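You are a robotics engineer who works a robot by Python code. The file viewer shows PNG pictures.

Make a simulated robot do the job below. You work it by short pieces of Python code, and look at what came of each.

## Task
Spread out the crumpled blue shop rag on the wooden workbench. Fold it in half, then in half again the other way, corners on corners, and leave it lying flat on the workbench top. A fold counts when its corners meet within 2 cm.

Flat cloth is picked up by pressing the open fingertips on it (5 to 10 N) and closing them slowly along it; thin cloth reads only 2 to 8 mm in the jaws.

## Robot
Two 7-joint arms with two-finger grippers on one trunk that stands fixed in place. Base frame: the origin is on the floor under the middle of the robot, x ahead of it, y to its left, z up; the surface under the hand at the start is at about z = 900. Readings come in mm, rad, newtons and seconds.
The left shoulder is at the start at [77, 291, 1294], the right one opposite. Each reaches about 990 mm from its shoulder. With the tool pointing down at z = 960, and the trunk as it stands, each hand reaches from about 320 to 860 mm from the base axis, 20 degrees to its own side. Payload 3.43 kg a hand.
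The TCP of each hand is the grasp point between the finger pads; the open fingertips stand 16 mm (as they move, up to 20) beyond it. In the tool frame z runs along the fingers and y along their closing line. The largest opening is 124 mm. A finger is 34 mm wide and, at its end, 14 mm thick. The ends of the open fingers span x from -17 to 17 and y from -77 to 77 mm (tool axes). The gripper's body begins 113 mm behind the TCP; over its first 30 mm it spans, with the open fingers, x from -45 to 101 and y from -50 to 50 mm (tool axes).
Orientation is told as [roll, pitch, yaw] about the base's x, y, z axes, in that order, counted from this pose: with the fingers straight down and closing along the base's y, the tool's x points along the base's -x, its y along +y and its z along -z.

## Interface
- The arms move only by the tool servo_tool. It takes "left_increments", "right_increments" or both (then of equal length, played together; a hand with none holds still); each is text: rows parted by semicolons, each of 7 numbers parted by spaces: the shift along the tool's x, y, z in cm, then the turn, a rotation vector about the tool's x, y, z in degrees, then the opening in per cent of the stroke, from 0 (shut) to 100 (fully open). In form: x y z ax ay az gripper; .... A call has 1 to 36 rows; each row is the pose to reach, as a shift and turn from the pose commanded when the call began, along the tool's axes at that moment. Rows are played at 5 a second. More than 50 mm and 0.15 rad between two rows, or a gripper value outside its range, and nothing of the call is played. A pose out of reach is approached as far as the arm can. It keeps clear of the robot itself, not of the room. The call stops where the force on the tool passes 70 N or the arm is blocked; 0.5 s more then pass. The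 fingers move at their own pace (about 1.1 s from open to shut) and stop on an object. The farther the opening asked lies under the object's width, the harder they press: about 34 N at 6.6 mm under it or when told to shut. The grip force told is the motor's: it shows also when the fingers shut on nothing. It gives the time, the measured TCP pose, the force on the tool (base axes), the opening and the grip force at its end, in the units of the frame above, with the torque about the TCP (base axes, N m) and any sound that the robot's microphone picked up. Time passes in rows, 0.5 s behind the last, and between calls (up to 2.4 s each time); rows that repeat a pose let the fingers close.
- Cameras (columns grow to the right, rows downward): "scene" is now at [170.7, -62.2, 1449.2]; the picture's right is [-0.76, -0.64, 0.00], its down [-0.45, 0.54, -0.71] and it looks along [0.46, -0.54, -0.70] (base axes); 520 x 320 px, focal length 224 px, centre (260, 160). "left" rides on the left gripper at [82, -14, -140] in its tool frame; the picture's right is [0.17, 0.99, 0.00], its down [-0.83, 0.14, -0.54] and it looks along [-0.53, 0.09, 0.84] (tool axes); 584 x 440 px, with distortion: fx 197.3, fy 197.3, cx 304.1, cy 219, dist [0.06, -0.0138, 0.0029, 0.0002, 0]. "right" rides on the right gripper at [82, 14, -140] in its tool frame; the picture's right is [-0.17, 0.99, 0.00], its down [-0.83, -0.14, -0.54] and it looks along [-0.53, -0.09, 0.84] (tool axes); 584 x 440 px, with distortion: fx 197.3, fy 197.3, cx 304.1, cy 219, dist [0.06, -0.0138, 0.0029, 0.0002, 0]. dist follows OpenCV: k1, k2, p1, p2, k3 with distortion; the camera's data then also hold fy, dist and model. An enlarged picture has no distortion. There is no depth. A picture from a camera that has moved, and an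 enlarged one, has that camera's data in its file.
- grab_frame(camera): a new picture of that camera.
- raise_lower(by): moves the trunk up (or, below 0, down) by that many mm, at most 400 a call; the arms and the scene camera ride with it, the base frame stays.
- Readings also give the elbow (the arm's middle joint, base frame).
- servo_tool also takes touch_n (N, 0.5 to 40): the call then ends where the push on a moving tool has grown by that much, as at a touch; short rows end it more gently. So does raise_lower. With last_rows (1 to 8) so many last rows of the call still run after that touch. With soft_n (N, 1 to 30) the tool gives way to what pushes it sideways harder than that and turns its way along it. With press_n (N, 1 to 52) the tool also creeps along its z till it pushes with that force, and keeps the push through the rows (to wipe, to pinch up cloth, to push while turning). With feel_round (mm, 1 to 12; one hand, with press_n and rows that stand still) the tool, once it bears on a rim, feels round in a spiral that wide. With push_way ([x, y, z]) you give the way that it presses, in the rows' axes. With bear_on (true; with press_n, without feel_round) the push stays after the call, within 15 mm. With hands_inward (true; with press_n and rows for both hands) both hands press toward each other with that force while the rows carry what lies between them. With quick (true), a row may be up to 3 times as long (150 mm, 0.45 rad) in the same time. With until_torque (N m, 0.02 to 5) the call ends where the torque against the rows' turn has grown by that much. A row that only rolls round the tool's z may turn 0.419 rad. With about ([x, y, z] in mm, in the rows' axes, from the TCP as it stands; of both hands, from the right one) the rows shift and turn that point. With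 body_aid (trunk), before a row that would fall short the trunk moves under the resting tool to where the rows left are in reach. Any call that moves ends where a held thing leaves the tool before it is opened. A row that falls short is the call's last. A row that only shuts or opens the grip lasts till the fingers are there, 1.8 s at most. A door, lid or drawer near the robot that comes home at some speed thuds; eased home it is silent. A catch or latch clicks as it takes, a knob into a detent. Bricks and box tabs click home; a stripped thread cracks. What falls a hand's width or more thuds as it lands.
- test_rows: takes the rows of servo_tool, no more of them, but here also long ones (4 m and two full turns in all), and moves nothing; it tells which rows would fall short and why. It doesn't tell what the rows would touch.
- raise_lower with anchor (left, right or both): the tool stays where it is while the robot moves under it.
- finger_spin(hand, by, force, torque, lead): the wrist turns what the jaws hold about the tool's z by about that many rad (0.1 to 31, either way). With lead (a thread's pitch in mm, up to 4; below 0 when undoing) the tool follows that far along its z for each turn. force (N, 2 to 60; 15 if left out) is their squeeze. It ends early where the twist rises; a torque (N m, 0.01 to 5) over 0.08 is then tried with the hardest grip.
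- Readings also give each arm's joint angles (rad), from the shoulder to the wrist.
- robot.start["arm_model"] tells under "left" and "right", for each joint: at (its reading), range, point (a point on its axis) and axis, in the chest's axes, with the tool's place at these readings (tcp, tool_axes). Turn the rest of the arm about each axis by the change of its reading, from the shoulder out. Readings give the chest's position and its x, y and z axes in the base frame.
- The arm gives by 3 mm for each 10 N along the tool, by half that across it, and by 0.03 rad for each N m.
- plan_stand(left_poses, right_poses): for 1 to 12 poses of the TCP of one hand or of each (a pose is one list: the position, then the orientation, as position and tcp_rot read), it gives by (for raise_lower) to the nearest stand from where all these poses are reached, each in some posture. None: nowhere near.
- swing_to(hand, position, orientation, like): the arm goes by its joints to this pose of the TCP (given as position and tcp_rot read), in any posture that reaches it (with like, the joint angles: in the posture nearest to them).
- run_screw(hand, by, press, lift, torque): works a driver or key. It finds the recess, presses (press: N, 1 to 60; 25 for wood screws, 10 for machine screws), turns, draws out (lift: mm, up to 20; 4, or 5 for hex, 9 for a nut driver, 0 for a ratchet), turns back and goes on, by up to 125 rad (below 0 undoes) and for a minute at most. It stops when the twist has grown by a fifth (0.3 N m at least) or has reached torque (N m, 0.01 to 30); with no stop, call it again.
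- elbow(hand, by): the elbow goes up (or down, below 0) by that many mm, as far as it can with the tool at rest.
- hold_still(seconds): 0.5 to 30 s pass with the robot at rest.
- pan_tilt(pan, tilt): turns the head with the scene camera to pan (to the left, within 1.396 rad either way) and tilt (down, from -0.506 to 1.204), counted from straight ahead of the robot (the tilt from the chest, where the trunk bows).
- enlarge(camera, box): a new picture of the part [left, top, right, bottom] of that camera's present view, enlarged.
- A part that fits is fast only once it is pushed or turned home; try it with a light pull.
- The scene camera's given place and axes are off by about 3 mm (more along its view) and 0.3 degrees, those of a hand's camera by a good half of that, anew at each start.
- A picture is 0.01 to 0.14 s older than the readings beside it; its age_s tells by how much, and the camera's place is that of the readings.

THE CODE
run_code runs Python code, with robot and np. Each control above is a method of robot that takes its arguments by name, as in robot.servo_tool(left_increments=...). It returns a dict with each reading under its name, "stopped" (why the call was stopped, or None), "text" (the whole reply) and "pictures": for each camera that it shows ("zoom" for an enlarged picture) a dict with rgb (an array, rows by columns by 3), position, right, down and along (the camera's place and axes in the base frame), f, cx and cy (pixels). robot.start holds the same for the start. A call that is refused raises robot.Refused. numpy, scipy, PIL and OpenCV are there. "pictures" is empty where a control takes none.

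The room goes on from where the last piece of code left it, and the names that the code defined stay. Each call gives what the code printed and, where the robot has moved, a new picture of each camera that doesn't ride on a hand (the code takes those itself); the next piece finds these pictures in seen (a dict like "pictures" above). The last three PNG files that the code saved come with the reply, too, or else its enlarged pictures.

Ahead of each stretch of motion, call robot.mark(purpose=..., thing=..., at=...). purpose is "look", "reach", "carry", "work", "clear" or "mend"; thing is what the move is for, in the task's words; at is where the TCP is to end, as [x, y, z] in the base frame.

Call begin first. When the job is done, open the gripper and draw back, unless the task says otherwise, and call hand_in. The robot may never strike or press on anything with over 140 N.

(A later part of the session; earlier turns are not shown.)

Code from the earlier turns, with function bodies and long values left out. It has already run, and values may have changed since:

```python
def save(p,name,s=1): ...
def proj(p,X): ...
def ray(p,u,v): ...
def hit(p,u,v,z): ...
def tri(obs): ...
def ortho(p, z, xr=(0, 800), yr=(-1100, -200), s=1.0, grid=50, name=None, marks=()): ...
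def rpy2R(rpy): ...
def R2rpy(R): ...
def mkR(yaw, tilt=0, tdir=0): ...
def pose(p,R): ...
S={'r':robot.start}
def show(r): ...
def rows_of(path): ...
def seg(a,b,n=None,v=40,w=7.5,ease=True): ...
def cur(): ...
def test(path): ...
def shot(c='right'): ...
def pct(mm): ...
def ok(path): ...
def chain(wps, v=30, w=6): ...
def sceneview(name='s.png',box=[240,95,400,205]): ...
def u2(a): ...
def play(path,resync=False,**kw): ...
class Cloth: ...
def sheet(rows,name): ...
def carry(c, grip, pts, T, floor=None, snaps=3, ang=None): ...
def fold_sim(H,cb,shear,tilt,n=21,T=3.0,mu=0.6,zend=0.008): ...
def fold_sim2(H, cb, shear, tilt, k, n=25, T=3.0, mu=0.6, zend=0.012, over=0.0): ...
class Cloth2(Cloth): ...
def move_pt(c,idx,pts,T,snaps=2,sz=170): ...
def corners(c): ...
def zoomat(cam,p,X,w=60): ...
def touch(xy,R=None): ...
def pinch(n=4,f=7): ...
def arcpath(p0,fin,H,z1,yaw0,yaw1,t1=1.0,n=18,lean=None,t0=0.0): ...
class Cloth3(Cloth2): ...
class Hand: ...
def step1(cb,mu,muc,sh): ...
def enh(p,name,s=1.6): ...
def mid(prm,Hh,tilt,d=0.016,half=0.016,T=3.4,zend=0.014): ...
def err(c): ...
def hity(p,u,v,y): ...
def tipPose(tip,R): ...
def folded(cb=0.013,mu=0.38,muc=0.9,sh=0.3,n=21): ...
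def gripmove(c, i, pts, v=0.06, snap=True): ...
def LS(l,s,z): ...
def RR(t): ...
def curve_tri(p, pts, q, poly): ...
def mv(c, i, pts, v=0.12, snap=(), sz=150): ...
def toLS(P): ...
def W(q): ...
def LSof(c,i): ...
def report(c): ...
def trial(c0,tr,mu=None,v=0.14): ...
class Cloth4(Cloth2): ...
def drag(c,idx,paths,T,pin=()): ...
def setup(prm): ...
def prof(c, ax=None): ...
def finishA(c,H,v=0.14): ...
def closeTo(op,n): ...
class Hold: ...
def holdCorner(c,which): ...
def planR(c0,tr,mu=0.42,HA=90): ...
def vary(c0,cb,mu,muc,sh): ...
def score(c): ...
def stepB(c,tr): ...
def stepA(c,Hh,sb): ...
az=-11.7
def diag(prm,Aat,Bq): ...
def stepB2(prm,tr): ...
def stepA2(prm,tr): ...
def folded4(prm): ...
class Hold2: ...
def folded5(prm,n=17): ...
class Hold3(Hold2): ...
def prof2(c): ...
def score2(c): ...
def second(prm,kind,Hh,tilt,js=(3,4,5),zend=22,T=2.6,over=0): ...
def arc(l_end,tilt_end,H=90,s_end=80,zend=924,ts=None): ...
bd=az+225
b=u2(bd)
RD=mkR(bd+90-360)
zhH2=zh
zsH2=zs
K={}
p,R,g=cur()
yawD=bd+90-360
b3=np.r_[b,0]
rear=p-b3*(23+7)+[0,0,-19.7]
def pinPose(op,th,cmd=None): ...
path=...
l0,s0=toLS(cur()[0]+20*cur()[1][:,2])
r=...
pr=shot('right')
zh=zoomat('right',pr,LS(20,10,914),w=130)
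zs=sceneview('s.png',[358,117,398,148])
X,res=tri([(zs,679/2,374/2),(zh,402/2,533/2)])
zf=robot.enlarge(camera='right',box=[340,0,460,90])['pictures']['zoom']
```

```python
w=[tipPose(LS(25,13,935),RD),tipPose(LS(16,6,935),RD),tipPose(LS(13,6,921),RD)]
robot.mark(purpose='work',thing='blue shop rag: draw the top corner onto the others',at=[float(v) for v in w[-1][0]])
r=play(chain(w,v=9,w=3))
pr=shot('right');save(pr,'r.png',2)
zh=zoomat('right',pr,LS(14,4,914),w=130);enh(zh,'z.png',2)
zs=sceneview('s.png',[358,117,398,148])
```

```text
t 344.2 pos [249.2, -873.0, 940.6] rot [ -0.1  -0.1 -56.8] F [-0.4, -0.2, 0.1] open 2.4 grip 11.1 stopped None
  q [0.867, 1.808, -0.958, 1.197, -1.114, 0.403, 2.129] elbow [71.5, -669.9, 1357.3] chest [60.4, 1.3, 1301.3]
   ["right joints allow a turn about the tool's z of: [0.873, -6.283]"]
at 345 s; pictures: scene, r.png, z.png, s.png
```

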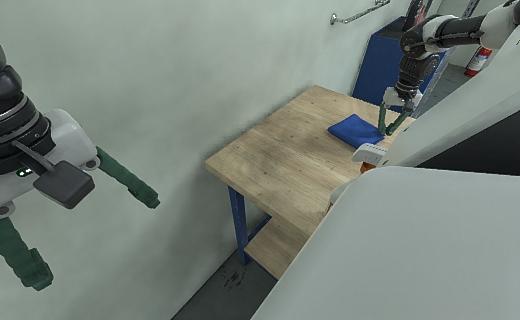

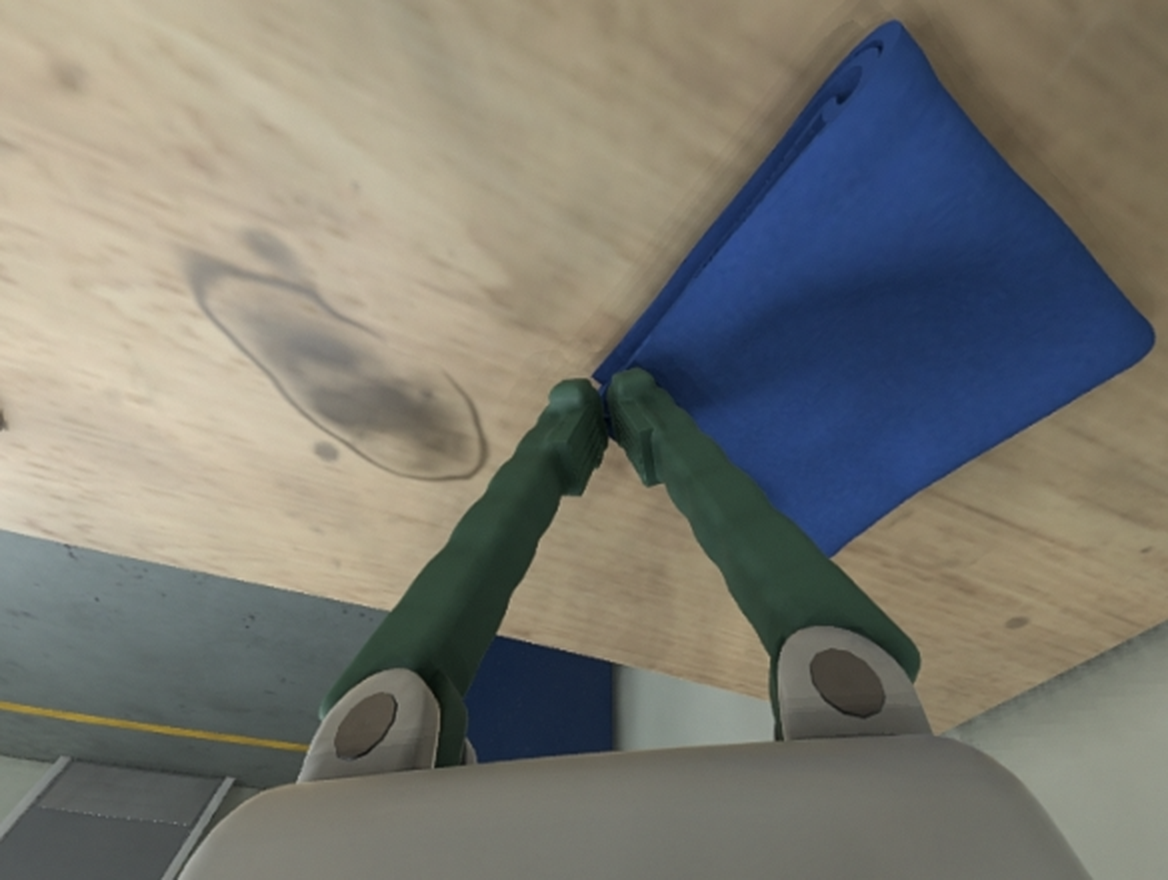

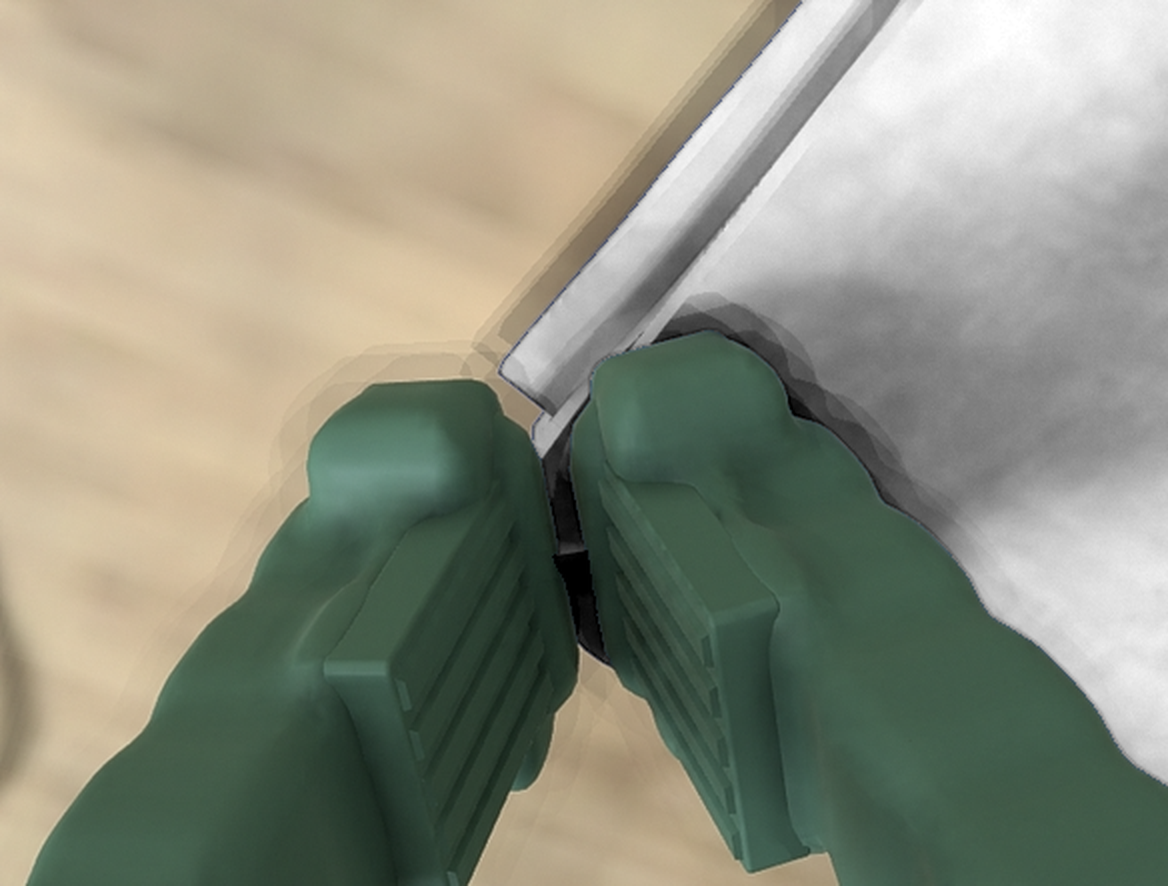

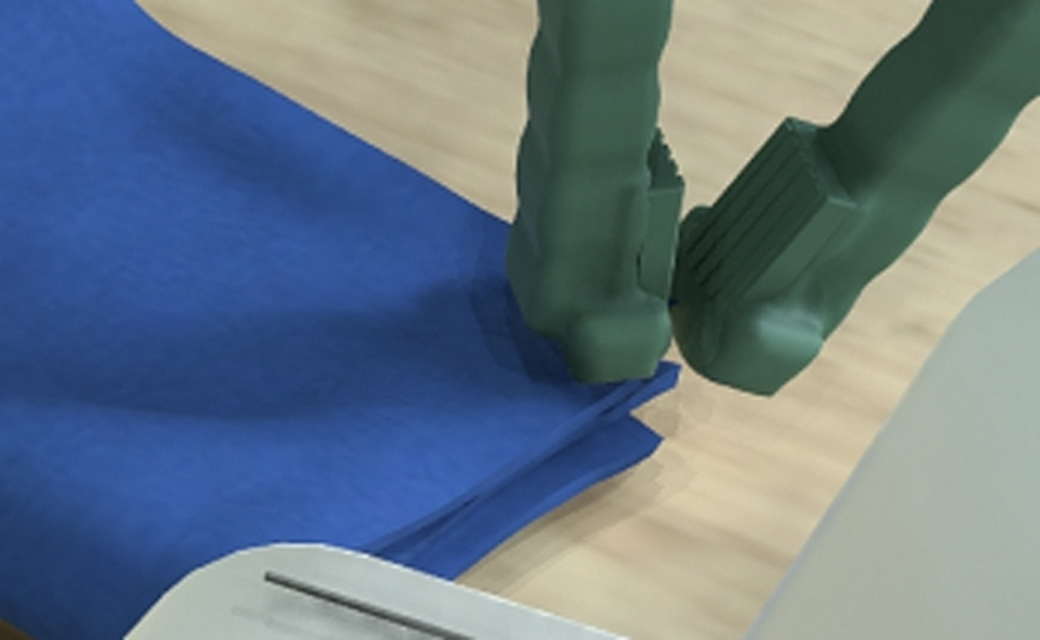

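```python
p,R,g=cur()
a=(p+np.r_[b*1,-3],R,0);a2=(p+np.r_[b*8,-3],R,pct(20));a3=(p+np.r_[b*9,6],R,pct(34));a4=(p+np.r_[b*2,24],R,pct(40))
robot.mark(purpose='clear',thing='blue shop rag: let go of the top corner',at=[float(v) for v in a4[0]])
r=play([a,(p+np.r_[b*4,-3],R,pct(10)),a2,a3,(p+np.r_[b*6,16],R,pct(40)),a4])
pr=shot('right');save(pr,'r.png',2)
zh=zoomat('right',pr,LS(10,0,912),w=80);enh(zh,'z.png',2)
zs=sceneview('s.png',[364,122,394,145])
```

```text
t 346.3 pos [246.3, -874.4, 966.1] rot [  0.   -0.1 -56.8] F [-0.4, -1.0, -0.2] open 39.9 grip 0.0 stopped None
  q [0.862, 1.845, -0.927, 1.206, -1.15, 0.422, 2.115] elbow [67.3, -665.6, 1370.5] chest [60.3, 1.5, 1301.3]
   ["right joints allow a turn about the tool's z of: [1.047, -6.283]"]
at 346 s; pictures: scene, r.png, z.png, s.png
```

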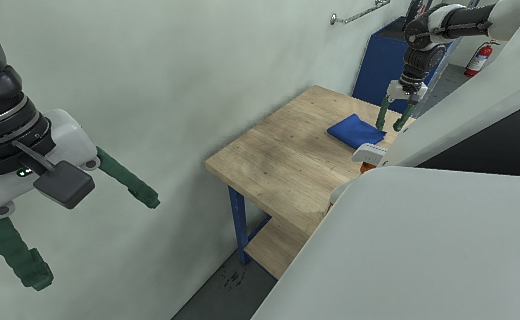

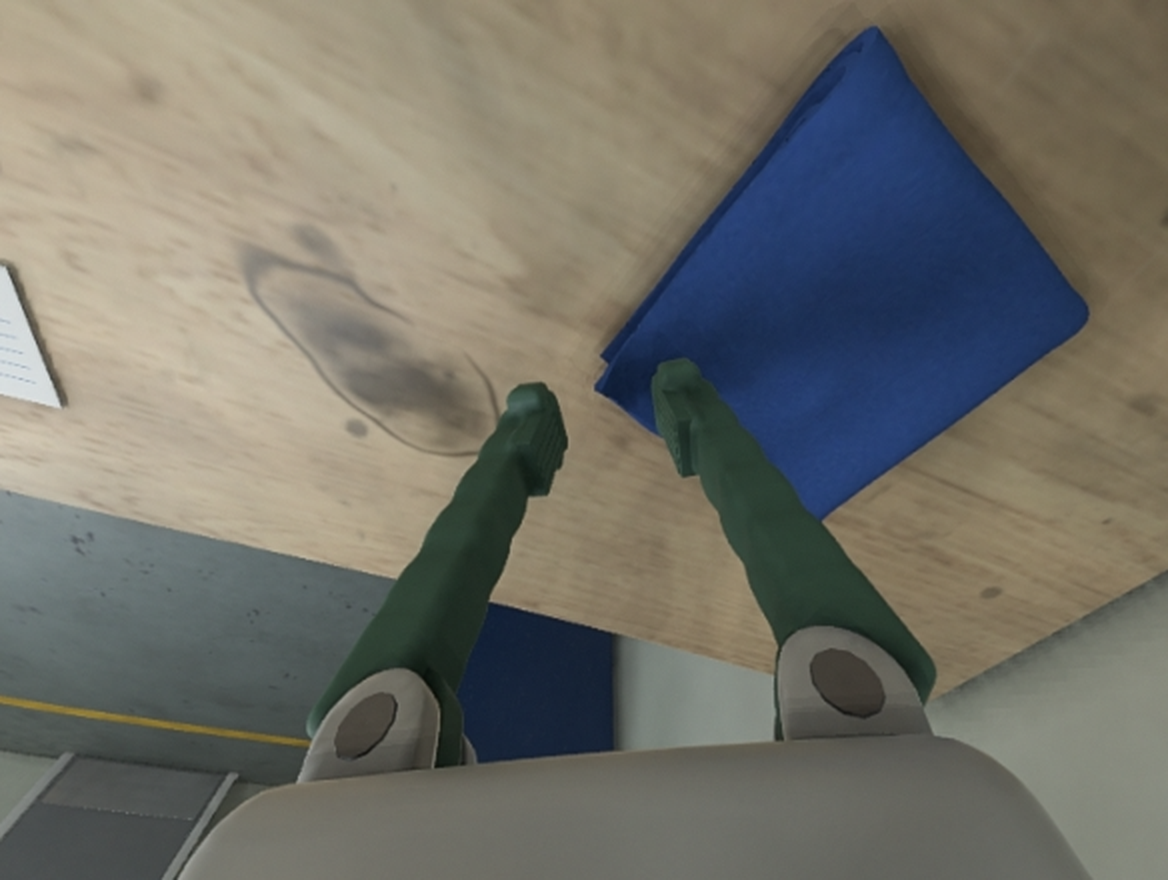

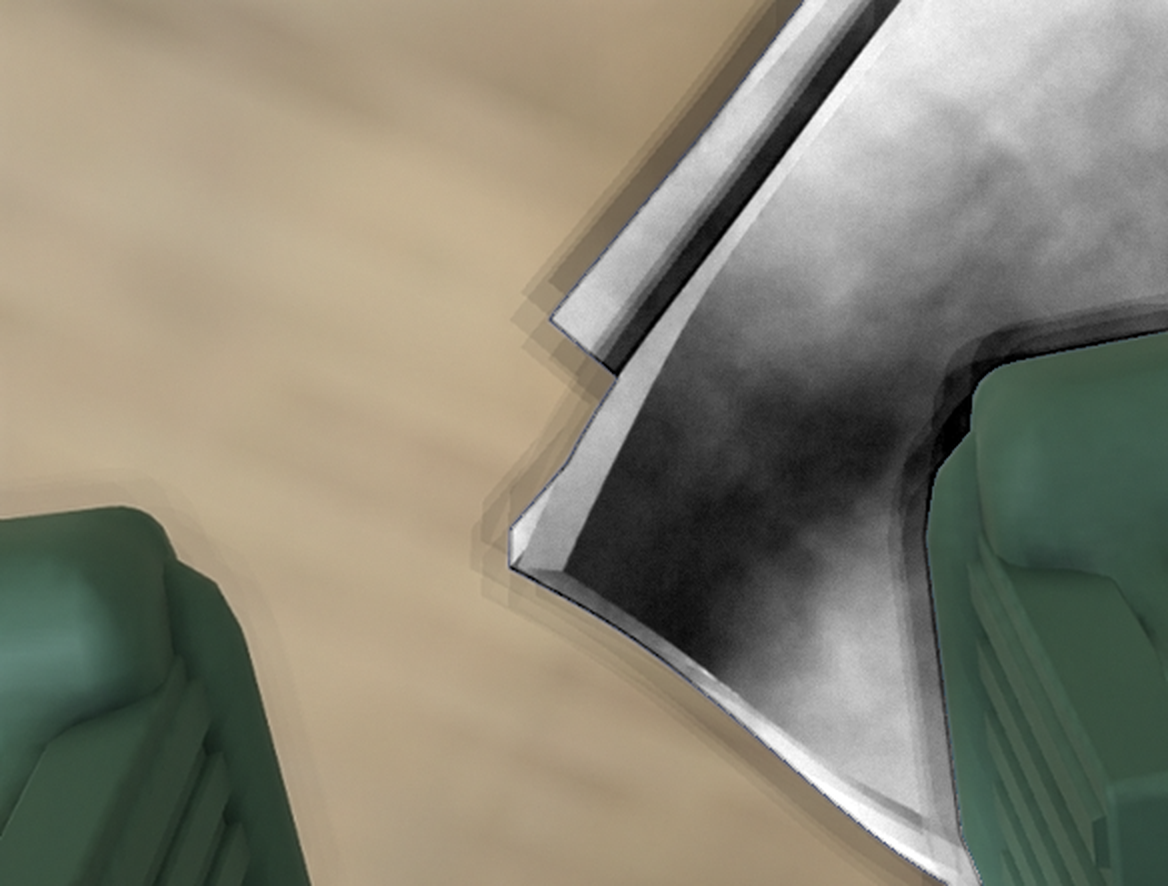

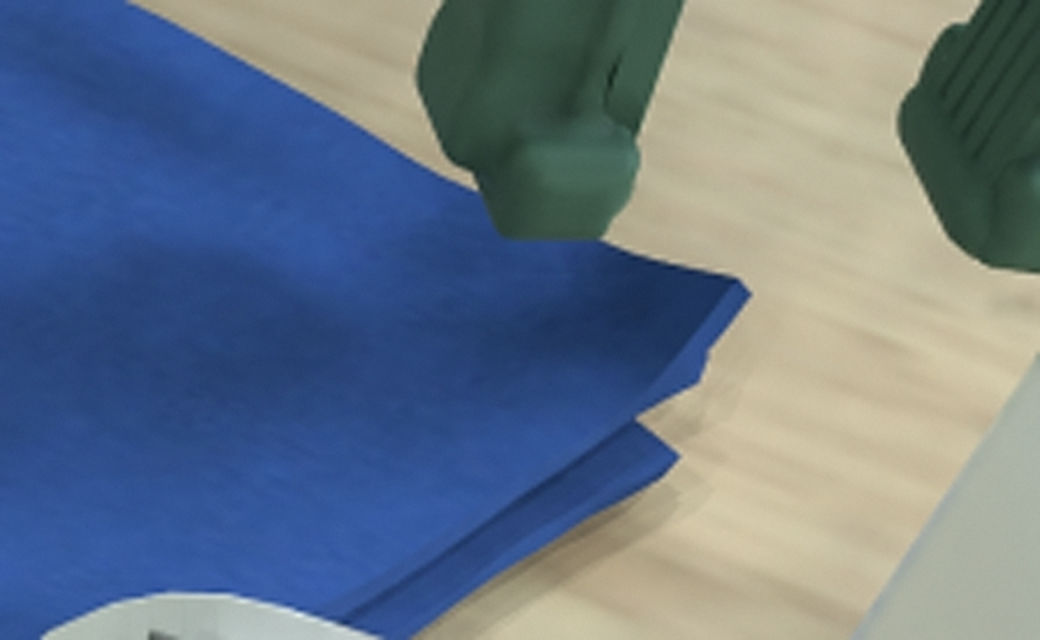

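```python
def meas(obs):
    K={}
    for nm,a,b_ in obs:
        X,res=tri([(zs,a[0]/2,a[1]/2),(zh,b_[0]/2,b_[1]/2)]);K[nm]=X;print(nm,toLS(X),X[2].round(1),res)
    return K
K=meas([('A',(704,366),(511,546)),('B',(676,462),(553,318)),('D',(744,287),(542,570))])
```

```text
A [ 0.3 -0.9] 911.8 [array([-2. , -1.3]), array([-3.9, -1.9])]
B [14.8 -7.3] 906.4 [array([-2.5, -1.5]), array([-4.7, -2.2])]
D [ 7.6 -2.8] 930.3 [array([-2.8, -1.8]), array([-5.7, -2.9])]
at 346 s; pictures: none, as the robot has not moved
```

```python
Rp=mkR(yawD,4.5,bd+180)
tipc=np.array(LS(18,8,0));
def pp(zt): return (np.r_[tipc[:2],zt]-19.8*Rp[:,2],Rp,pct(20))
robot.mark(purpose='work',thing='blue shop rag: press the corners flat',at=[float(v) for v in pp(912)[0]])
r=play(chain([pp(940),pp(930),pp(918)],v=10,w=3))
r=play([pp(918)]*30,press_n=14,resync=True)
r2=robot.hold_still(seconds=12);print(r2['right_force'],r2['right_position'])
pr=shot('right')
zh=zoomat('right',pr,LS(14,4,912),w=120);enh(zh,'z.png',2)
zs=sceneview('s.png',[364,122,394,145])
```

```text
t 347.7 pos [249.8, -871.3, 936.9] rot [  4.2   0.2 -56.9] F [-0.4, 0.7, -0.1] open 20.5 grip 0.1 stopped None
  q [0.934, 1.819, -1.052, 1.194, -1.045, 0.48, 2.131] elbow [62.9, -670.5, 1356.6] chest [60.4, 1.3, 1301.3]
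   ["right joints allow a turn about the tool's z of: [1.047, -6.283]"]
t 353.9 pos [250.5, -868.7, 926.4] rot [  4.9  -0.2 -57. ] F [-0.8, -0.4, 13.9] open 19.7 grip 0.0 stopped None
  q [0.948, 1.805, -1.093, 1.187, -1.004, 0.49, 2.143] elbow [61.7, -670.3, 1352.6] chest [58.7, 2.4, 1301.0]
   ["right joints allow a turn about the tool's z of: [0.873, -6.283]"]
[-1.2, 0.6, 15.2] [250.3, -868.8, 926.2]
at 366 s; pictures: scene, z.png, s.png
```

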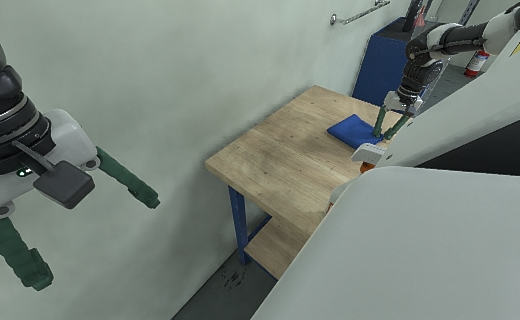

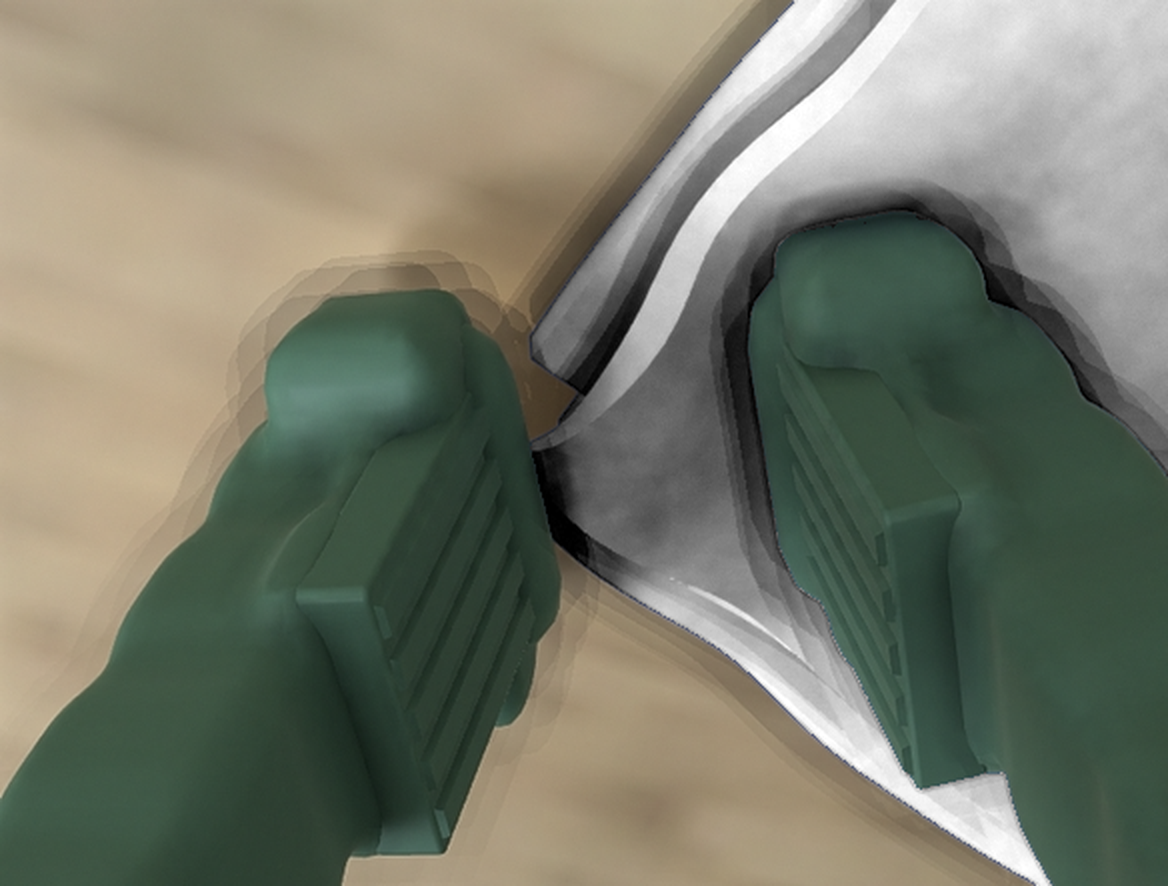

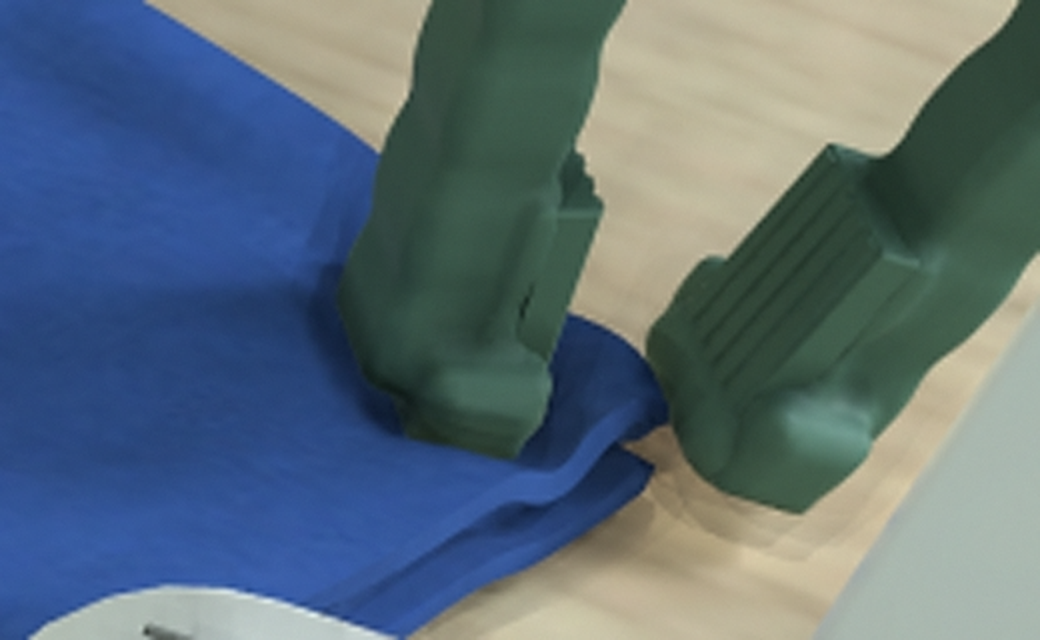

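```python
p,R,g=cur()
a4=(np.r_[p[:2]+b*3,966],RD,pct(40))
robot.mark(purpose='clear',thing='blue shop rag: lift off the corners',at=[float(v) for v in a4[0]])
r=play([(p+[0,0,5],R,g),(p+[0,0,12],R,g)]+seg((p+[0,0,12],R,g),a4,n=3,ease=False))
pr=shot('right');save(pr,'r.png',2)
zh=zoomat('right',pr,LS(10,0,912),w=80);enh(zh,'z.png',2)
zs=sceneview('s.png',[364,122,394,145])
```

```text
t 367.4 pos [249.2, -871.7, 962.8] rot [  0.2  -0.2 -56.7] F [-1.0, 0.3, 1.1] open 40.0 grip 0.1 stopped None
  q [0.887, 1.843, -0.941, 1.225, -1.148, 0.41, 2.129] elbow [65.6, -666.8, 1374.2] chest [60.1, 0.1, 1300.8]
   ["right joints allow a turn about the tool's z of: [0.873, -6.283]"]
at 367 s; pictures: scene, r.png, z.png, s.png
```

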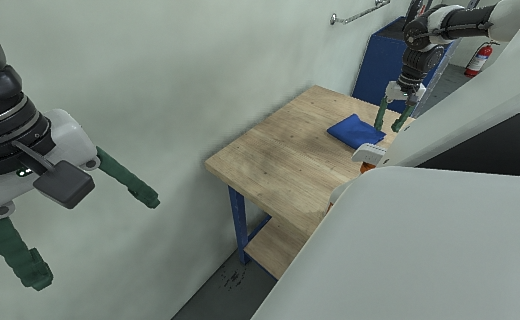

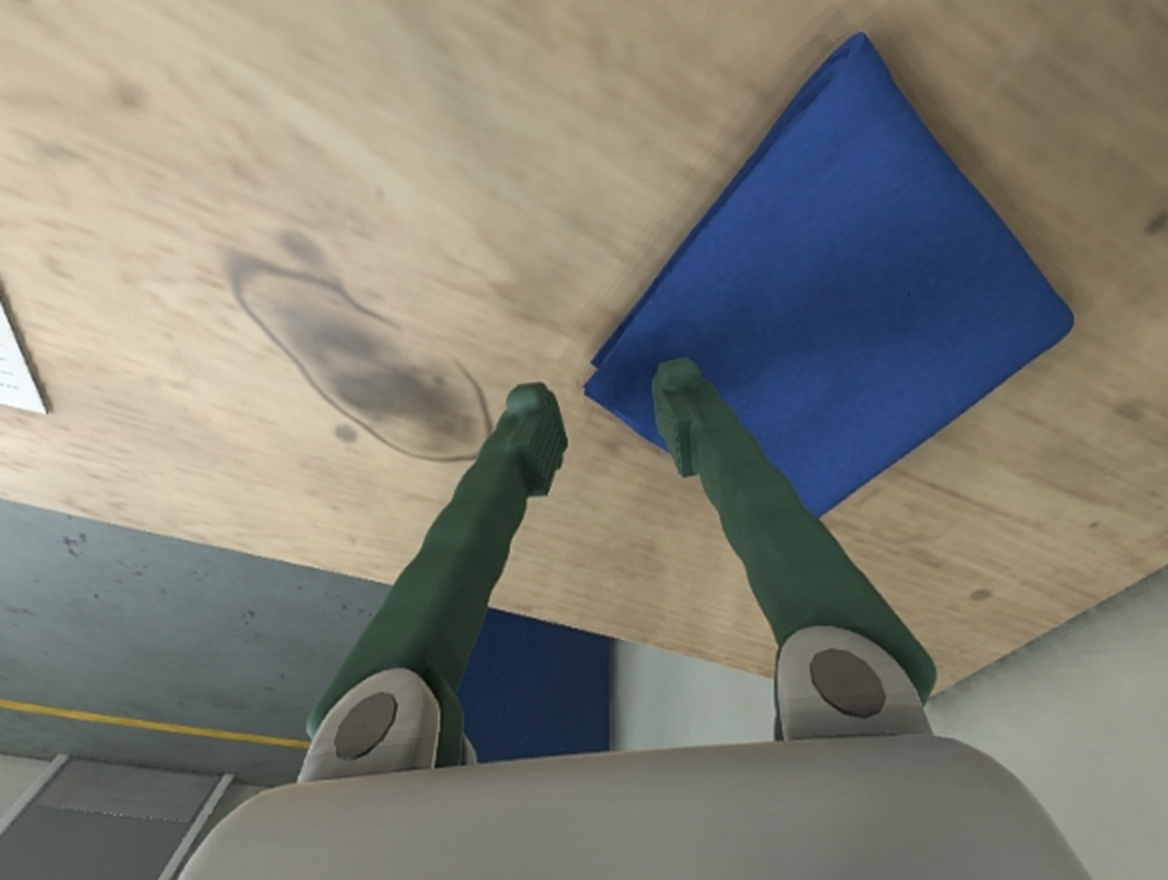

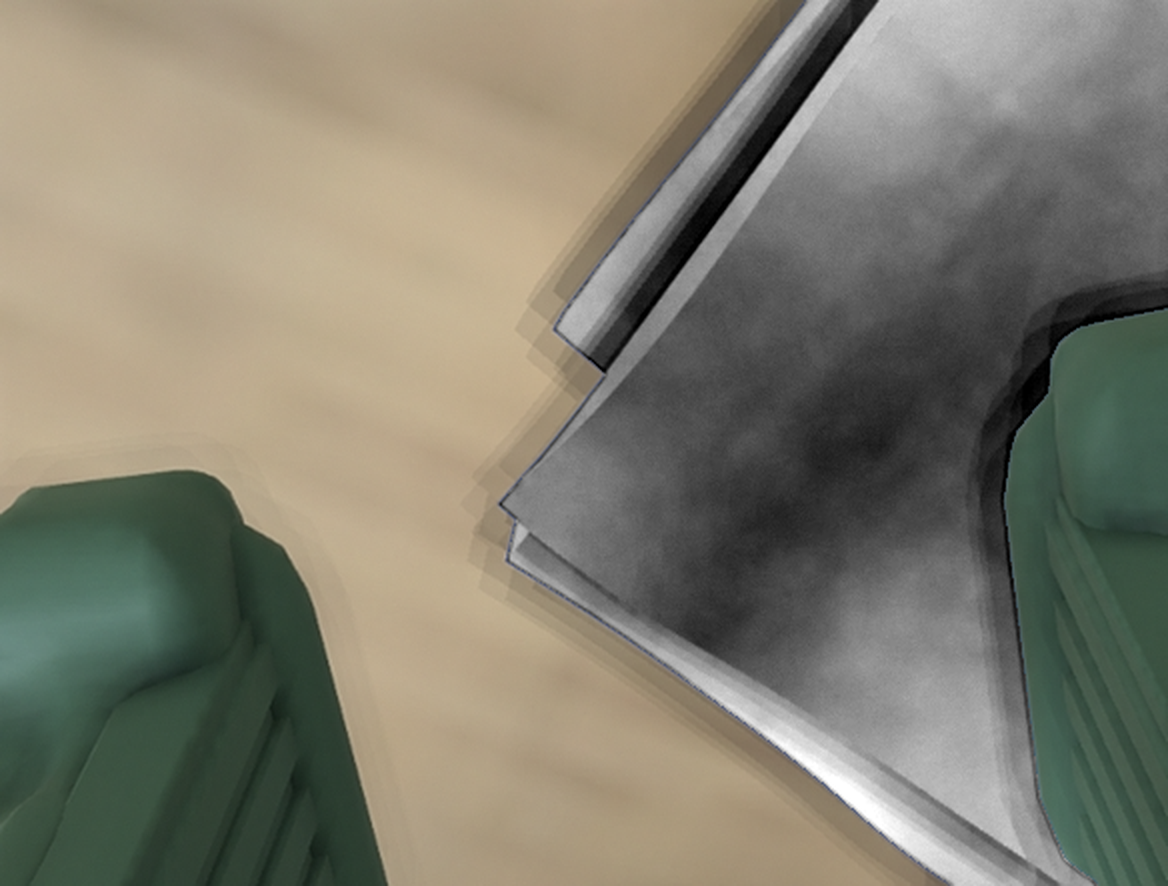

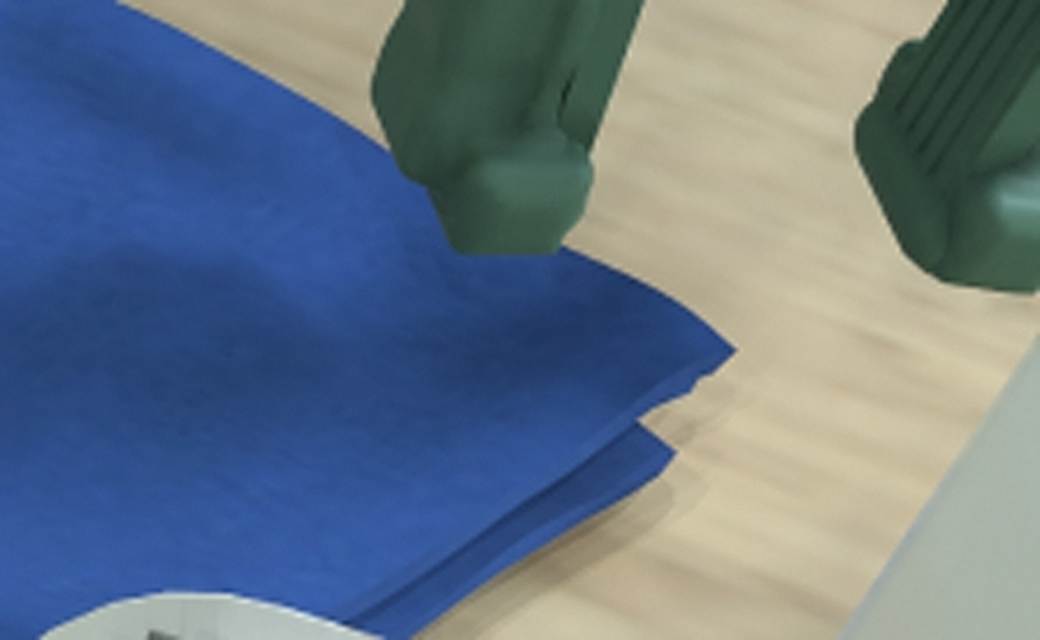

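```python
K=meas([('A',(697,374),(510,541)),('B',(671,461),(556,326)),('D top',(736,350),(501,504)),('B top',(676,453),(555,329))])
```

```text
A [-0.2 -0.7] 909.8 [array([-1.2, -0.5]), array([-1.9, -0.8])]
B [14.  -6.7] 905.6 [array([-2.1, -0.9]), array([-3.5, -1.5])]
D top [ 6.2 -5.4] 920.2 [array([-2.2, -0.9]), array([-3.8, -1.7])]
B top [14.4 -6.9] 907.3 [array([-2. , -0.8]), array([-3.3, -1.4])]
at 367 s; pictures: none, as the robot has not moved
```

```python
xy=np.array(LS(6.2,-5.4,0))[:2]+b*13
robot.mark(purpose='work',thing='blue shop rag: press the top corner down',at=[float(xy[0]),float(xy[1]),930.])
g2=pct(24)
r=play(chain([(np.r_[xy,950],RD,g2),(np.r_[xy,934],RD,g2)],v=11))
r=play([(np.r_[xy,934],RD,g2)]*36,press_n=5,resync=True)
p,R,g=cur()
zh=zoomat('right',shot('right'),LS(14,4,912),w=120);enh(zh,'z0.png',1.5)
robot.mark(purpose='clear',thing='blue shop rag: lift off the corner',at=[float(p[0]),float(p[1]),968.])
a4=(np.r_[p[:2]-b*16,970],RD,pct(50))
r=play(chain([(p+[0,0,14],R,g),a4],v=12))
pr=shot('right')
zh=zoomat('right',pr,LS(10,0,912),w=80);enh(zh,'z.png',2)
zs=sceneview('s.png',[364,122,394,145])
```

```text
t 369.4 pos [228.1, -882.8, 930.3] rot [  0.    0.  -56.7] F [0.1, 0.0, 0.1] open 24.2 grip 0.1 stopped None
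  q [0.908, 1.817, -1.07, 1.182, -1.051, 0.438, 2.114] elbow [64.9, -672.1, 1356.2] chest [60.1, 0.0, 1300.8]
   ["right joints allow a turn about the tool's z of: [1.047, -6.283]"]
t 376.8 pos [227.1, -883.0, 923.9] rot [  0.1  -0.1 -56.8] F [1.0, 0.0, 6.0] open 24.2 grip 0.0 stopped None
  q [0.913, 1.81, -1.086, 1.178, -1.033, 0.438, 2.119] elbow [66.4, -670.4, 1350.8] chest [59.7, 1.1, 1301.0]
   ["right joints allow a turn about the tool's z of: [1.047, -6.283]"]
t 378.3 pos [240.8, -875.7, 971.3] rot [  0.1  -0.1 -56.8] F [0.4, 0.6, 0.9] open 50.0 grip 0.1 stopped None
  q [0.887, 1.862, -0.955, 1.22, -1.147, 0.433, 2.114] elbow [64.6, -665.6, 1375.1] chest [59.8, 0.6, 1301.0]
   ["right joints allow a turn about the tool's z of: [1.047, -6.283]"]
at 378 s; pictures: scene, z0.png, z.png, s.png
```

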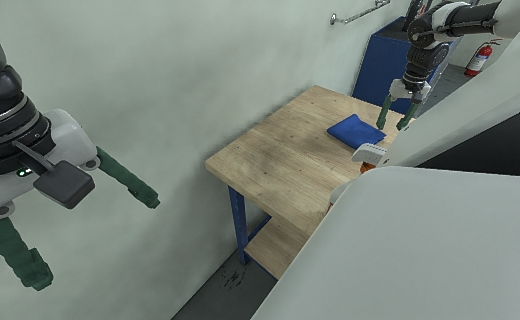

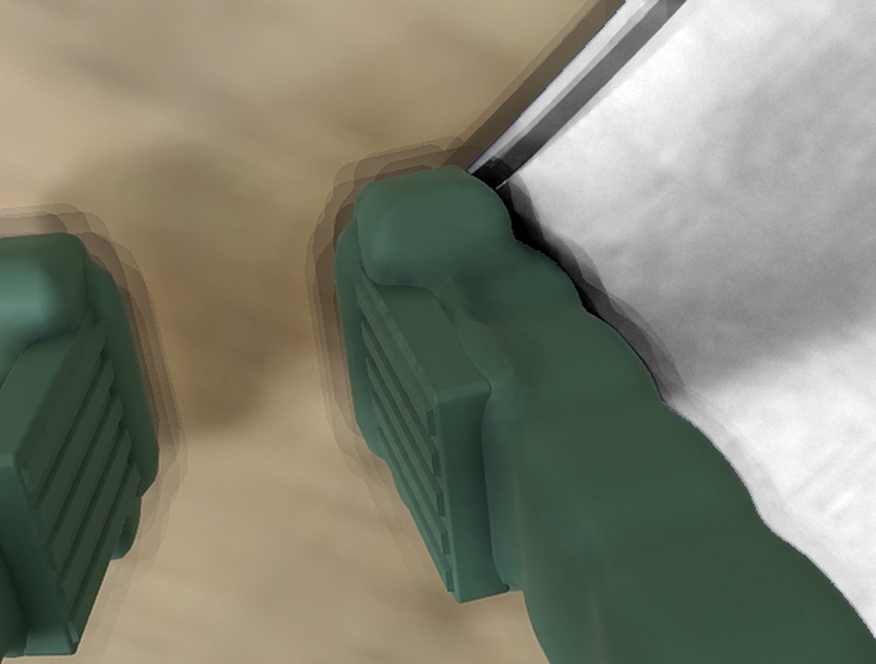

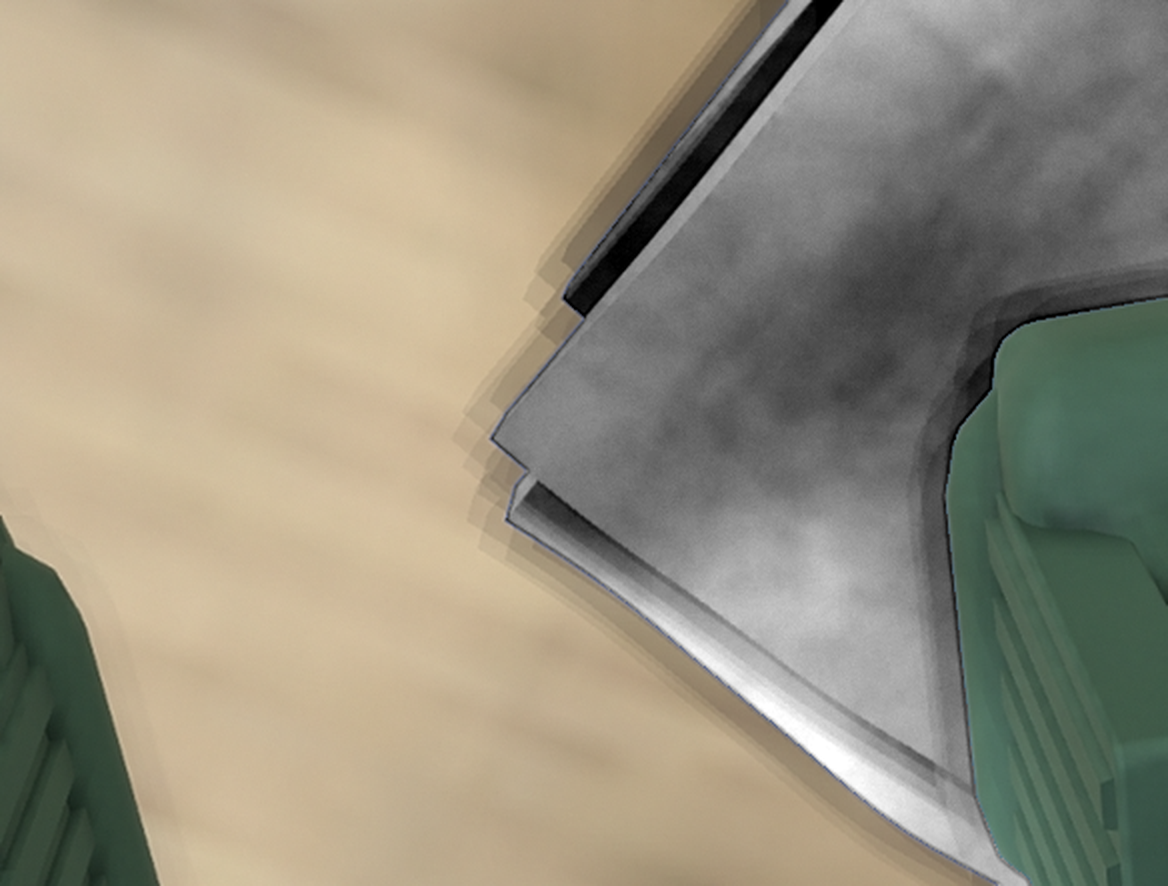

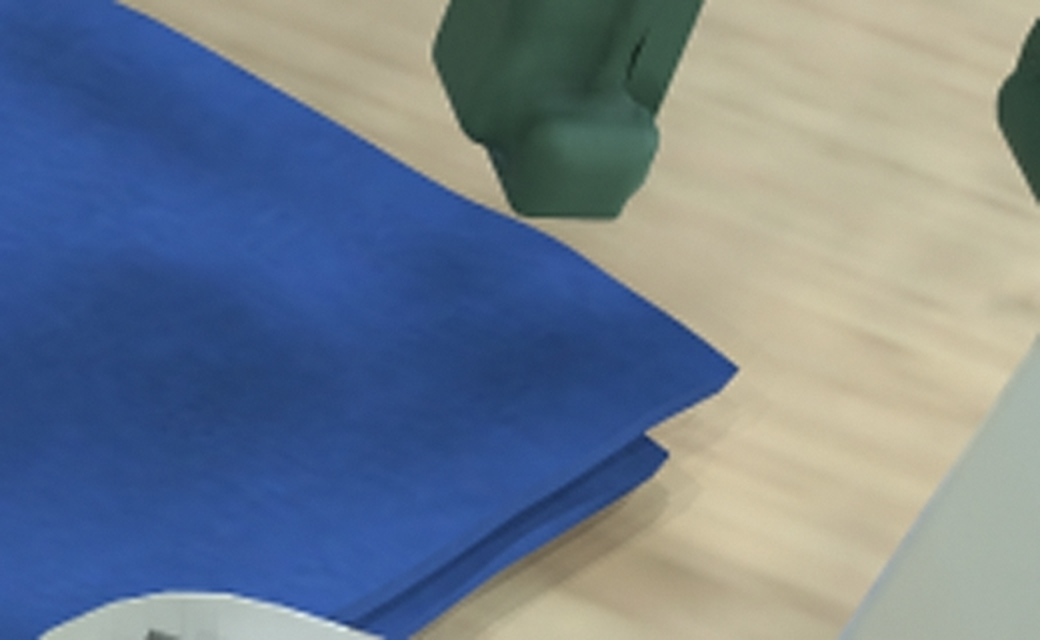

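```python
K=meas([('B top',(669,455),(565,299)),('D top',(739,369),(493,438))])
print('A',[(h,toLS(hit(zh,508/2,520/2,h)).tolist()) for h in (908,911)])
z=sceneview('s.png',[322,108,392,162]);zI=z
save(pr,'r.png',2);pI=pr
zf=zoomat('right',pr,LS(135,5,912),w=120);enh(zf,'z2.png',2)
```

```text
B top [17.3 -7.4] 908.6 [array([-0.8, -0.6]), array([-1.8, -1. ])]
D top [ 9.6 -8.2] 920.2 [array([-0.8, -0.5]), array([-1.8, -1.1])]
A [(908, [0.3, -0.2]), (911, [1.5, -1.0])]
at 378 s; pictures: s.png, r.png, z2.png
```

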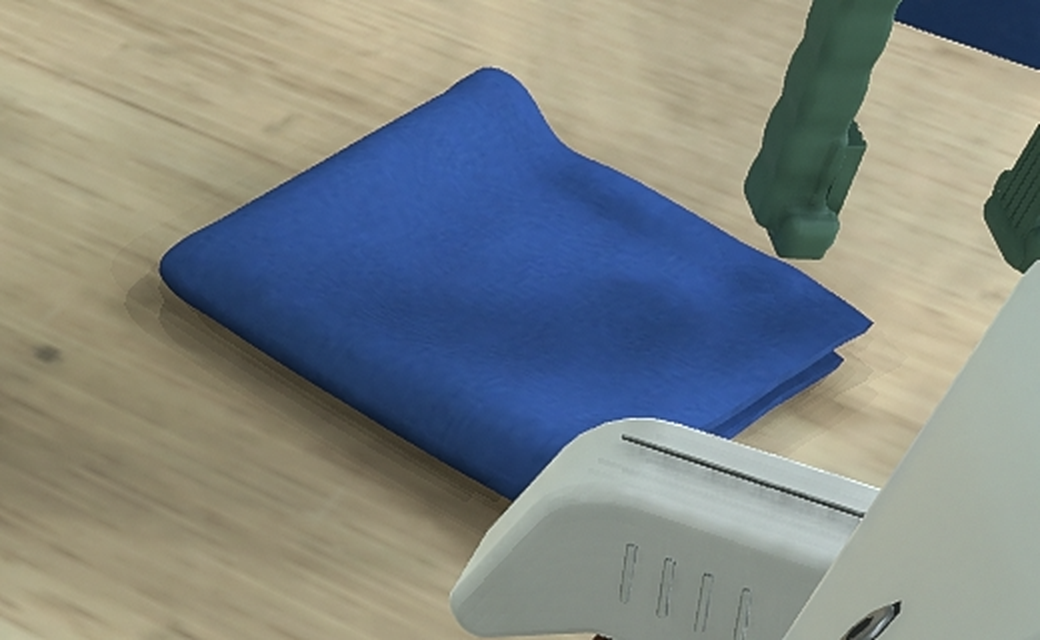

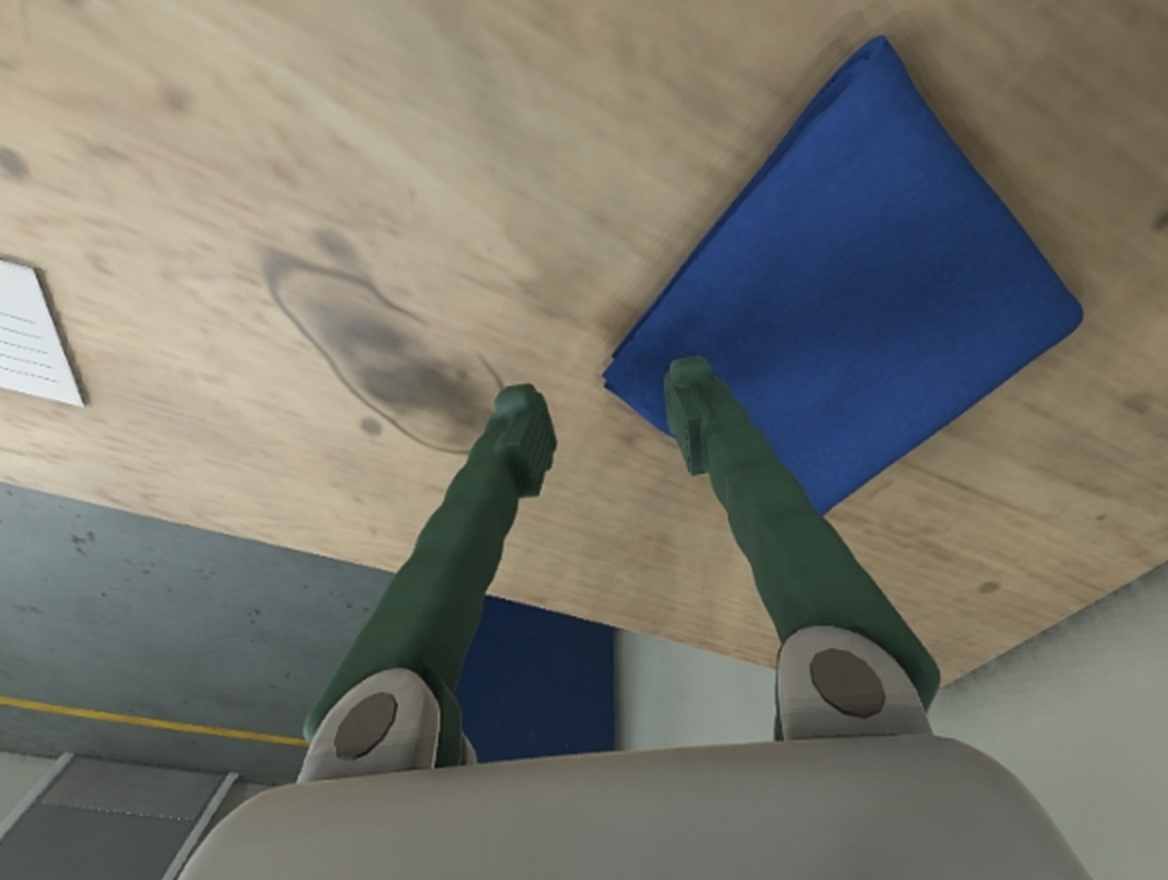

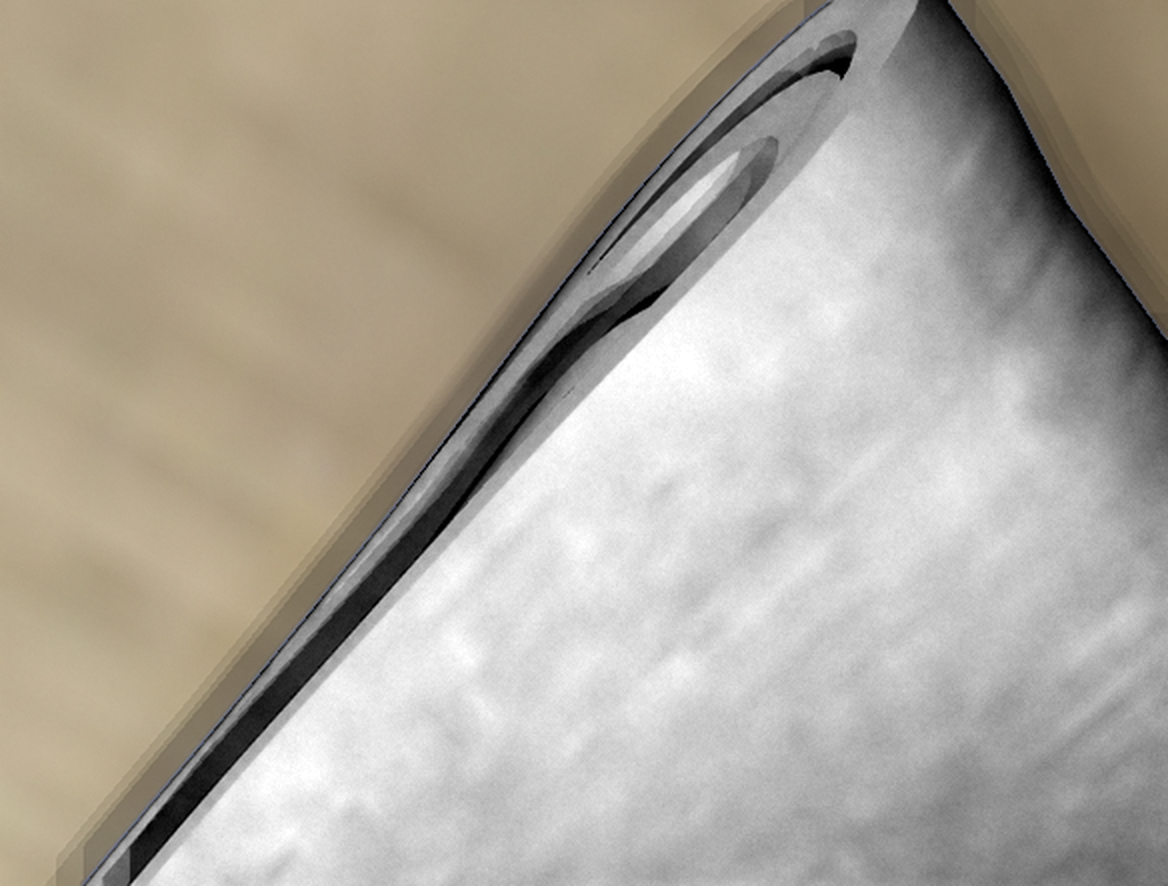

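```python
Rq=mkR(az);g2=pct(62)
w=[(np.array(LS(35,70,985)),mkR(-32),pct(58)),(np.array(LS(58,135,972)),Rq,g2),(np.array(LS(58,137,957)),Rq,g2),(np.array(LS(58,141,939)),Rq,g2)]
robot.mark(purpose='work',thing='blue shop rag: pat the folded edge flat',at=[float(w[-1][0][0]),float(w[-1][0][1]),932.])
path=chain(w,v=16,w=5);test(path)
r=play(path)
r=play([cur()]*36,press_n=12,resync=True)
r2=robot.hold_still(seconds=5);print(r2['right_force'],r2['right_position'])
pr=shot('right');save(pr,'r.png',2)
z=sceneview('s.png',[322,108,392,162])
```

```text
TEST every row is in reach
t 381.5 pos [391.7, -855.1, 939.2] rot [ -0.3  -0.1 -11.8] F [-0.4, 1.0, 0.1] open 61.5 grip 0.0 stopped None
  q [-0.34, 1.953, 0.0, 1.026, -0.902, 0.635, 1.63] elbow [203.7, -644.7, 1366.2] chest [59.7, -0.2, 1301.6]
   ["right joints allow a turn about the tool's z of: [1.571, -6.283]"]
t 388.8 pos [392.2, -855.3, 929.3] rot [ -0.6  -0.2 -11.8] F [-0.8, 1.0, 12.2] open 60.9 grip 0.0 stopped None
  q [-0.377, 1.95, 0.017, 1.021, -0.878, 0.632, 1.642] elbow [204.6, -648.1, 1360.9] chest [57.7, 1.3, 1301.2]
   ["right joints allow a turn about the tool's z of: [1.571, -6.283]"]
[-1.0, 1.3, 12.7] [392.2, -855.3, 929.3]
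at 394 s; pictures: scene, r.png, s.png
```

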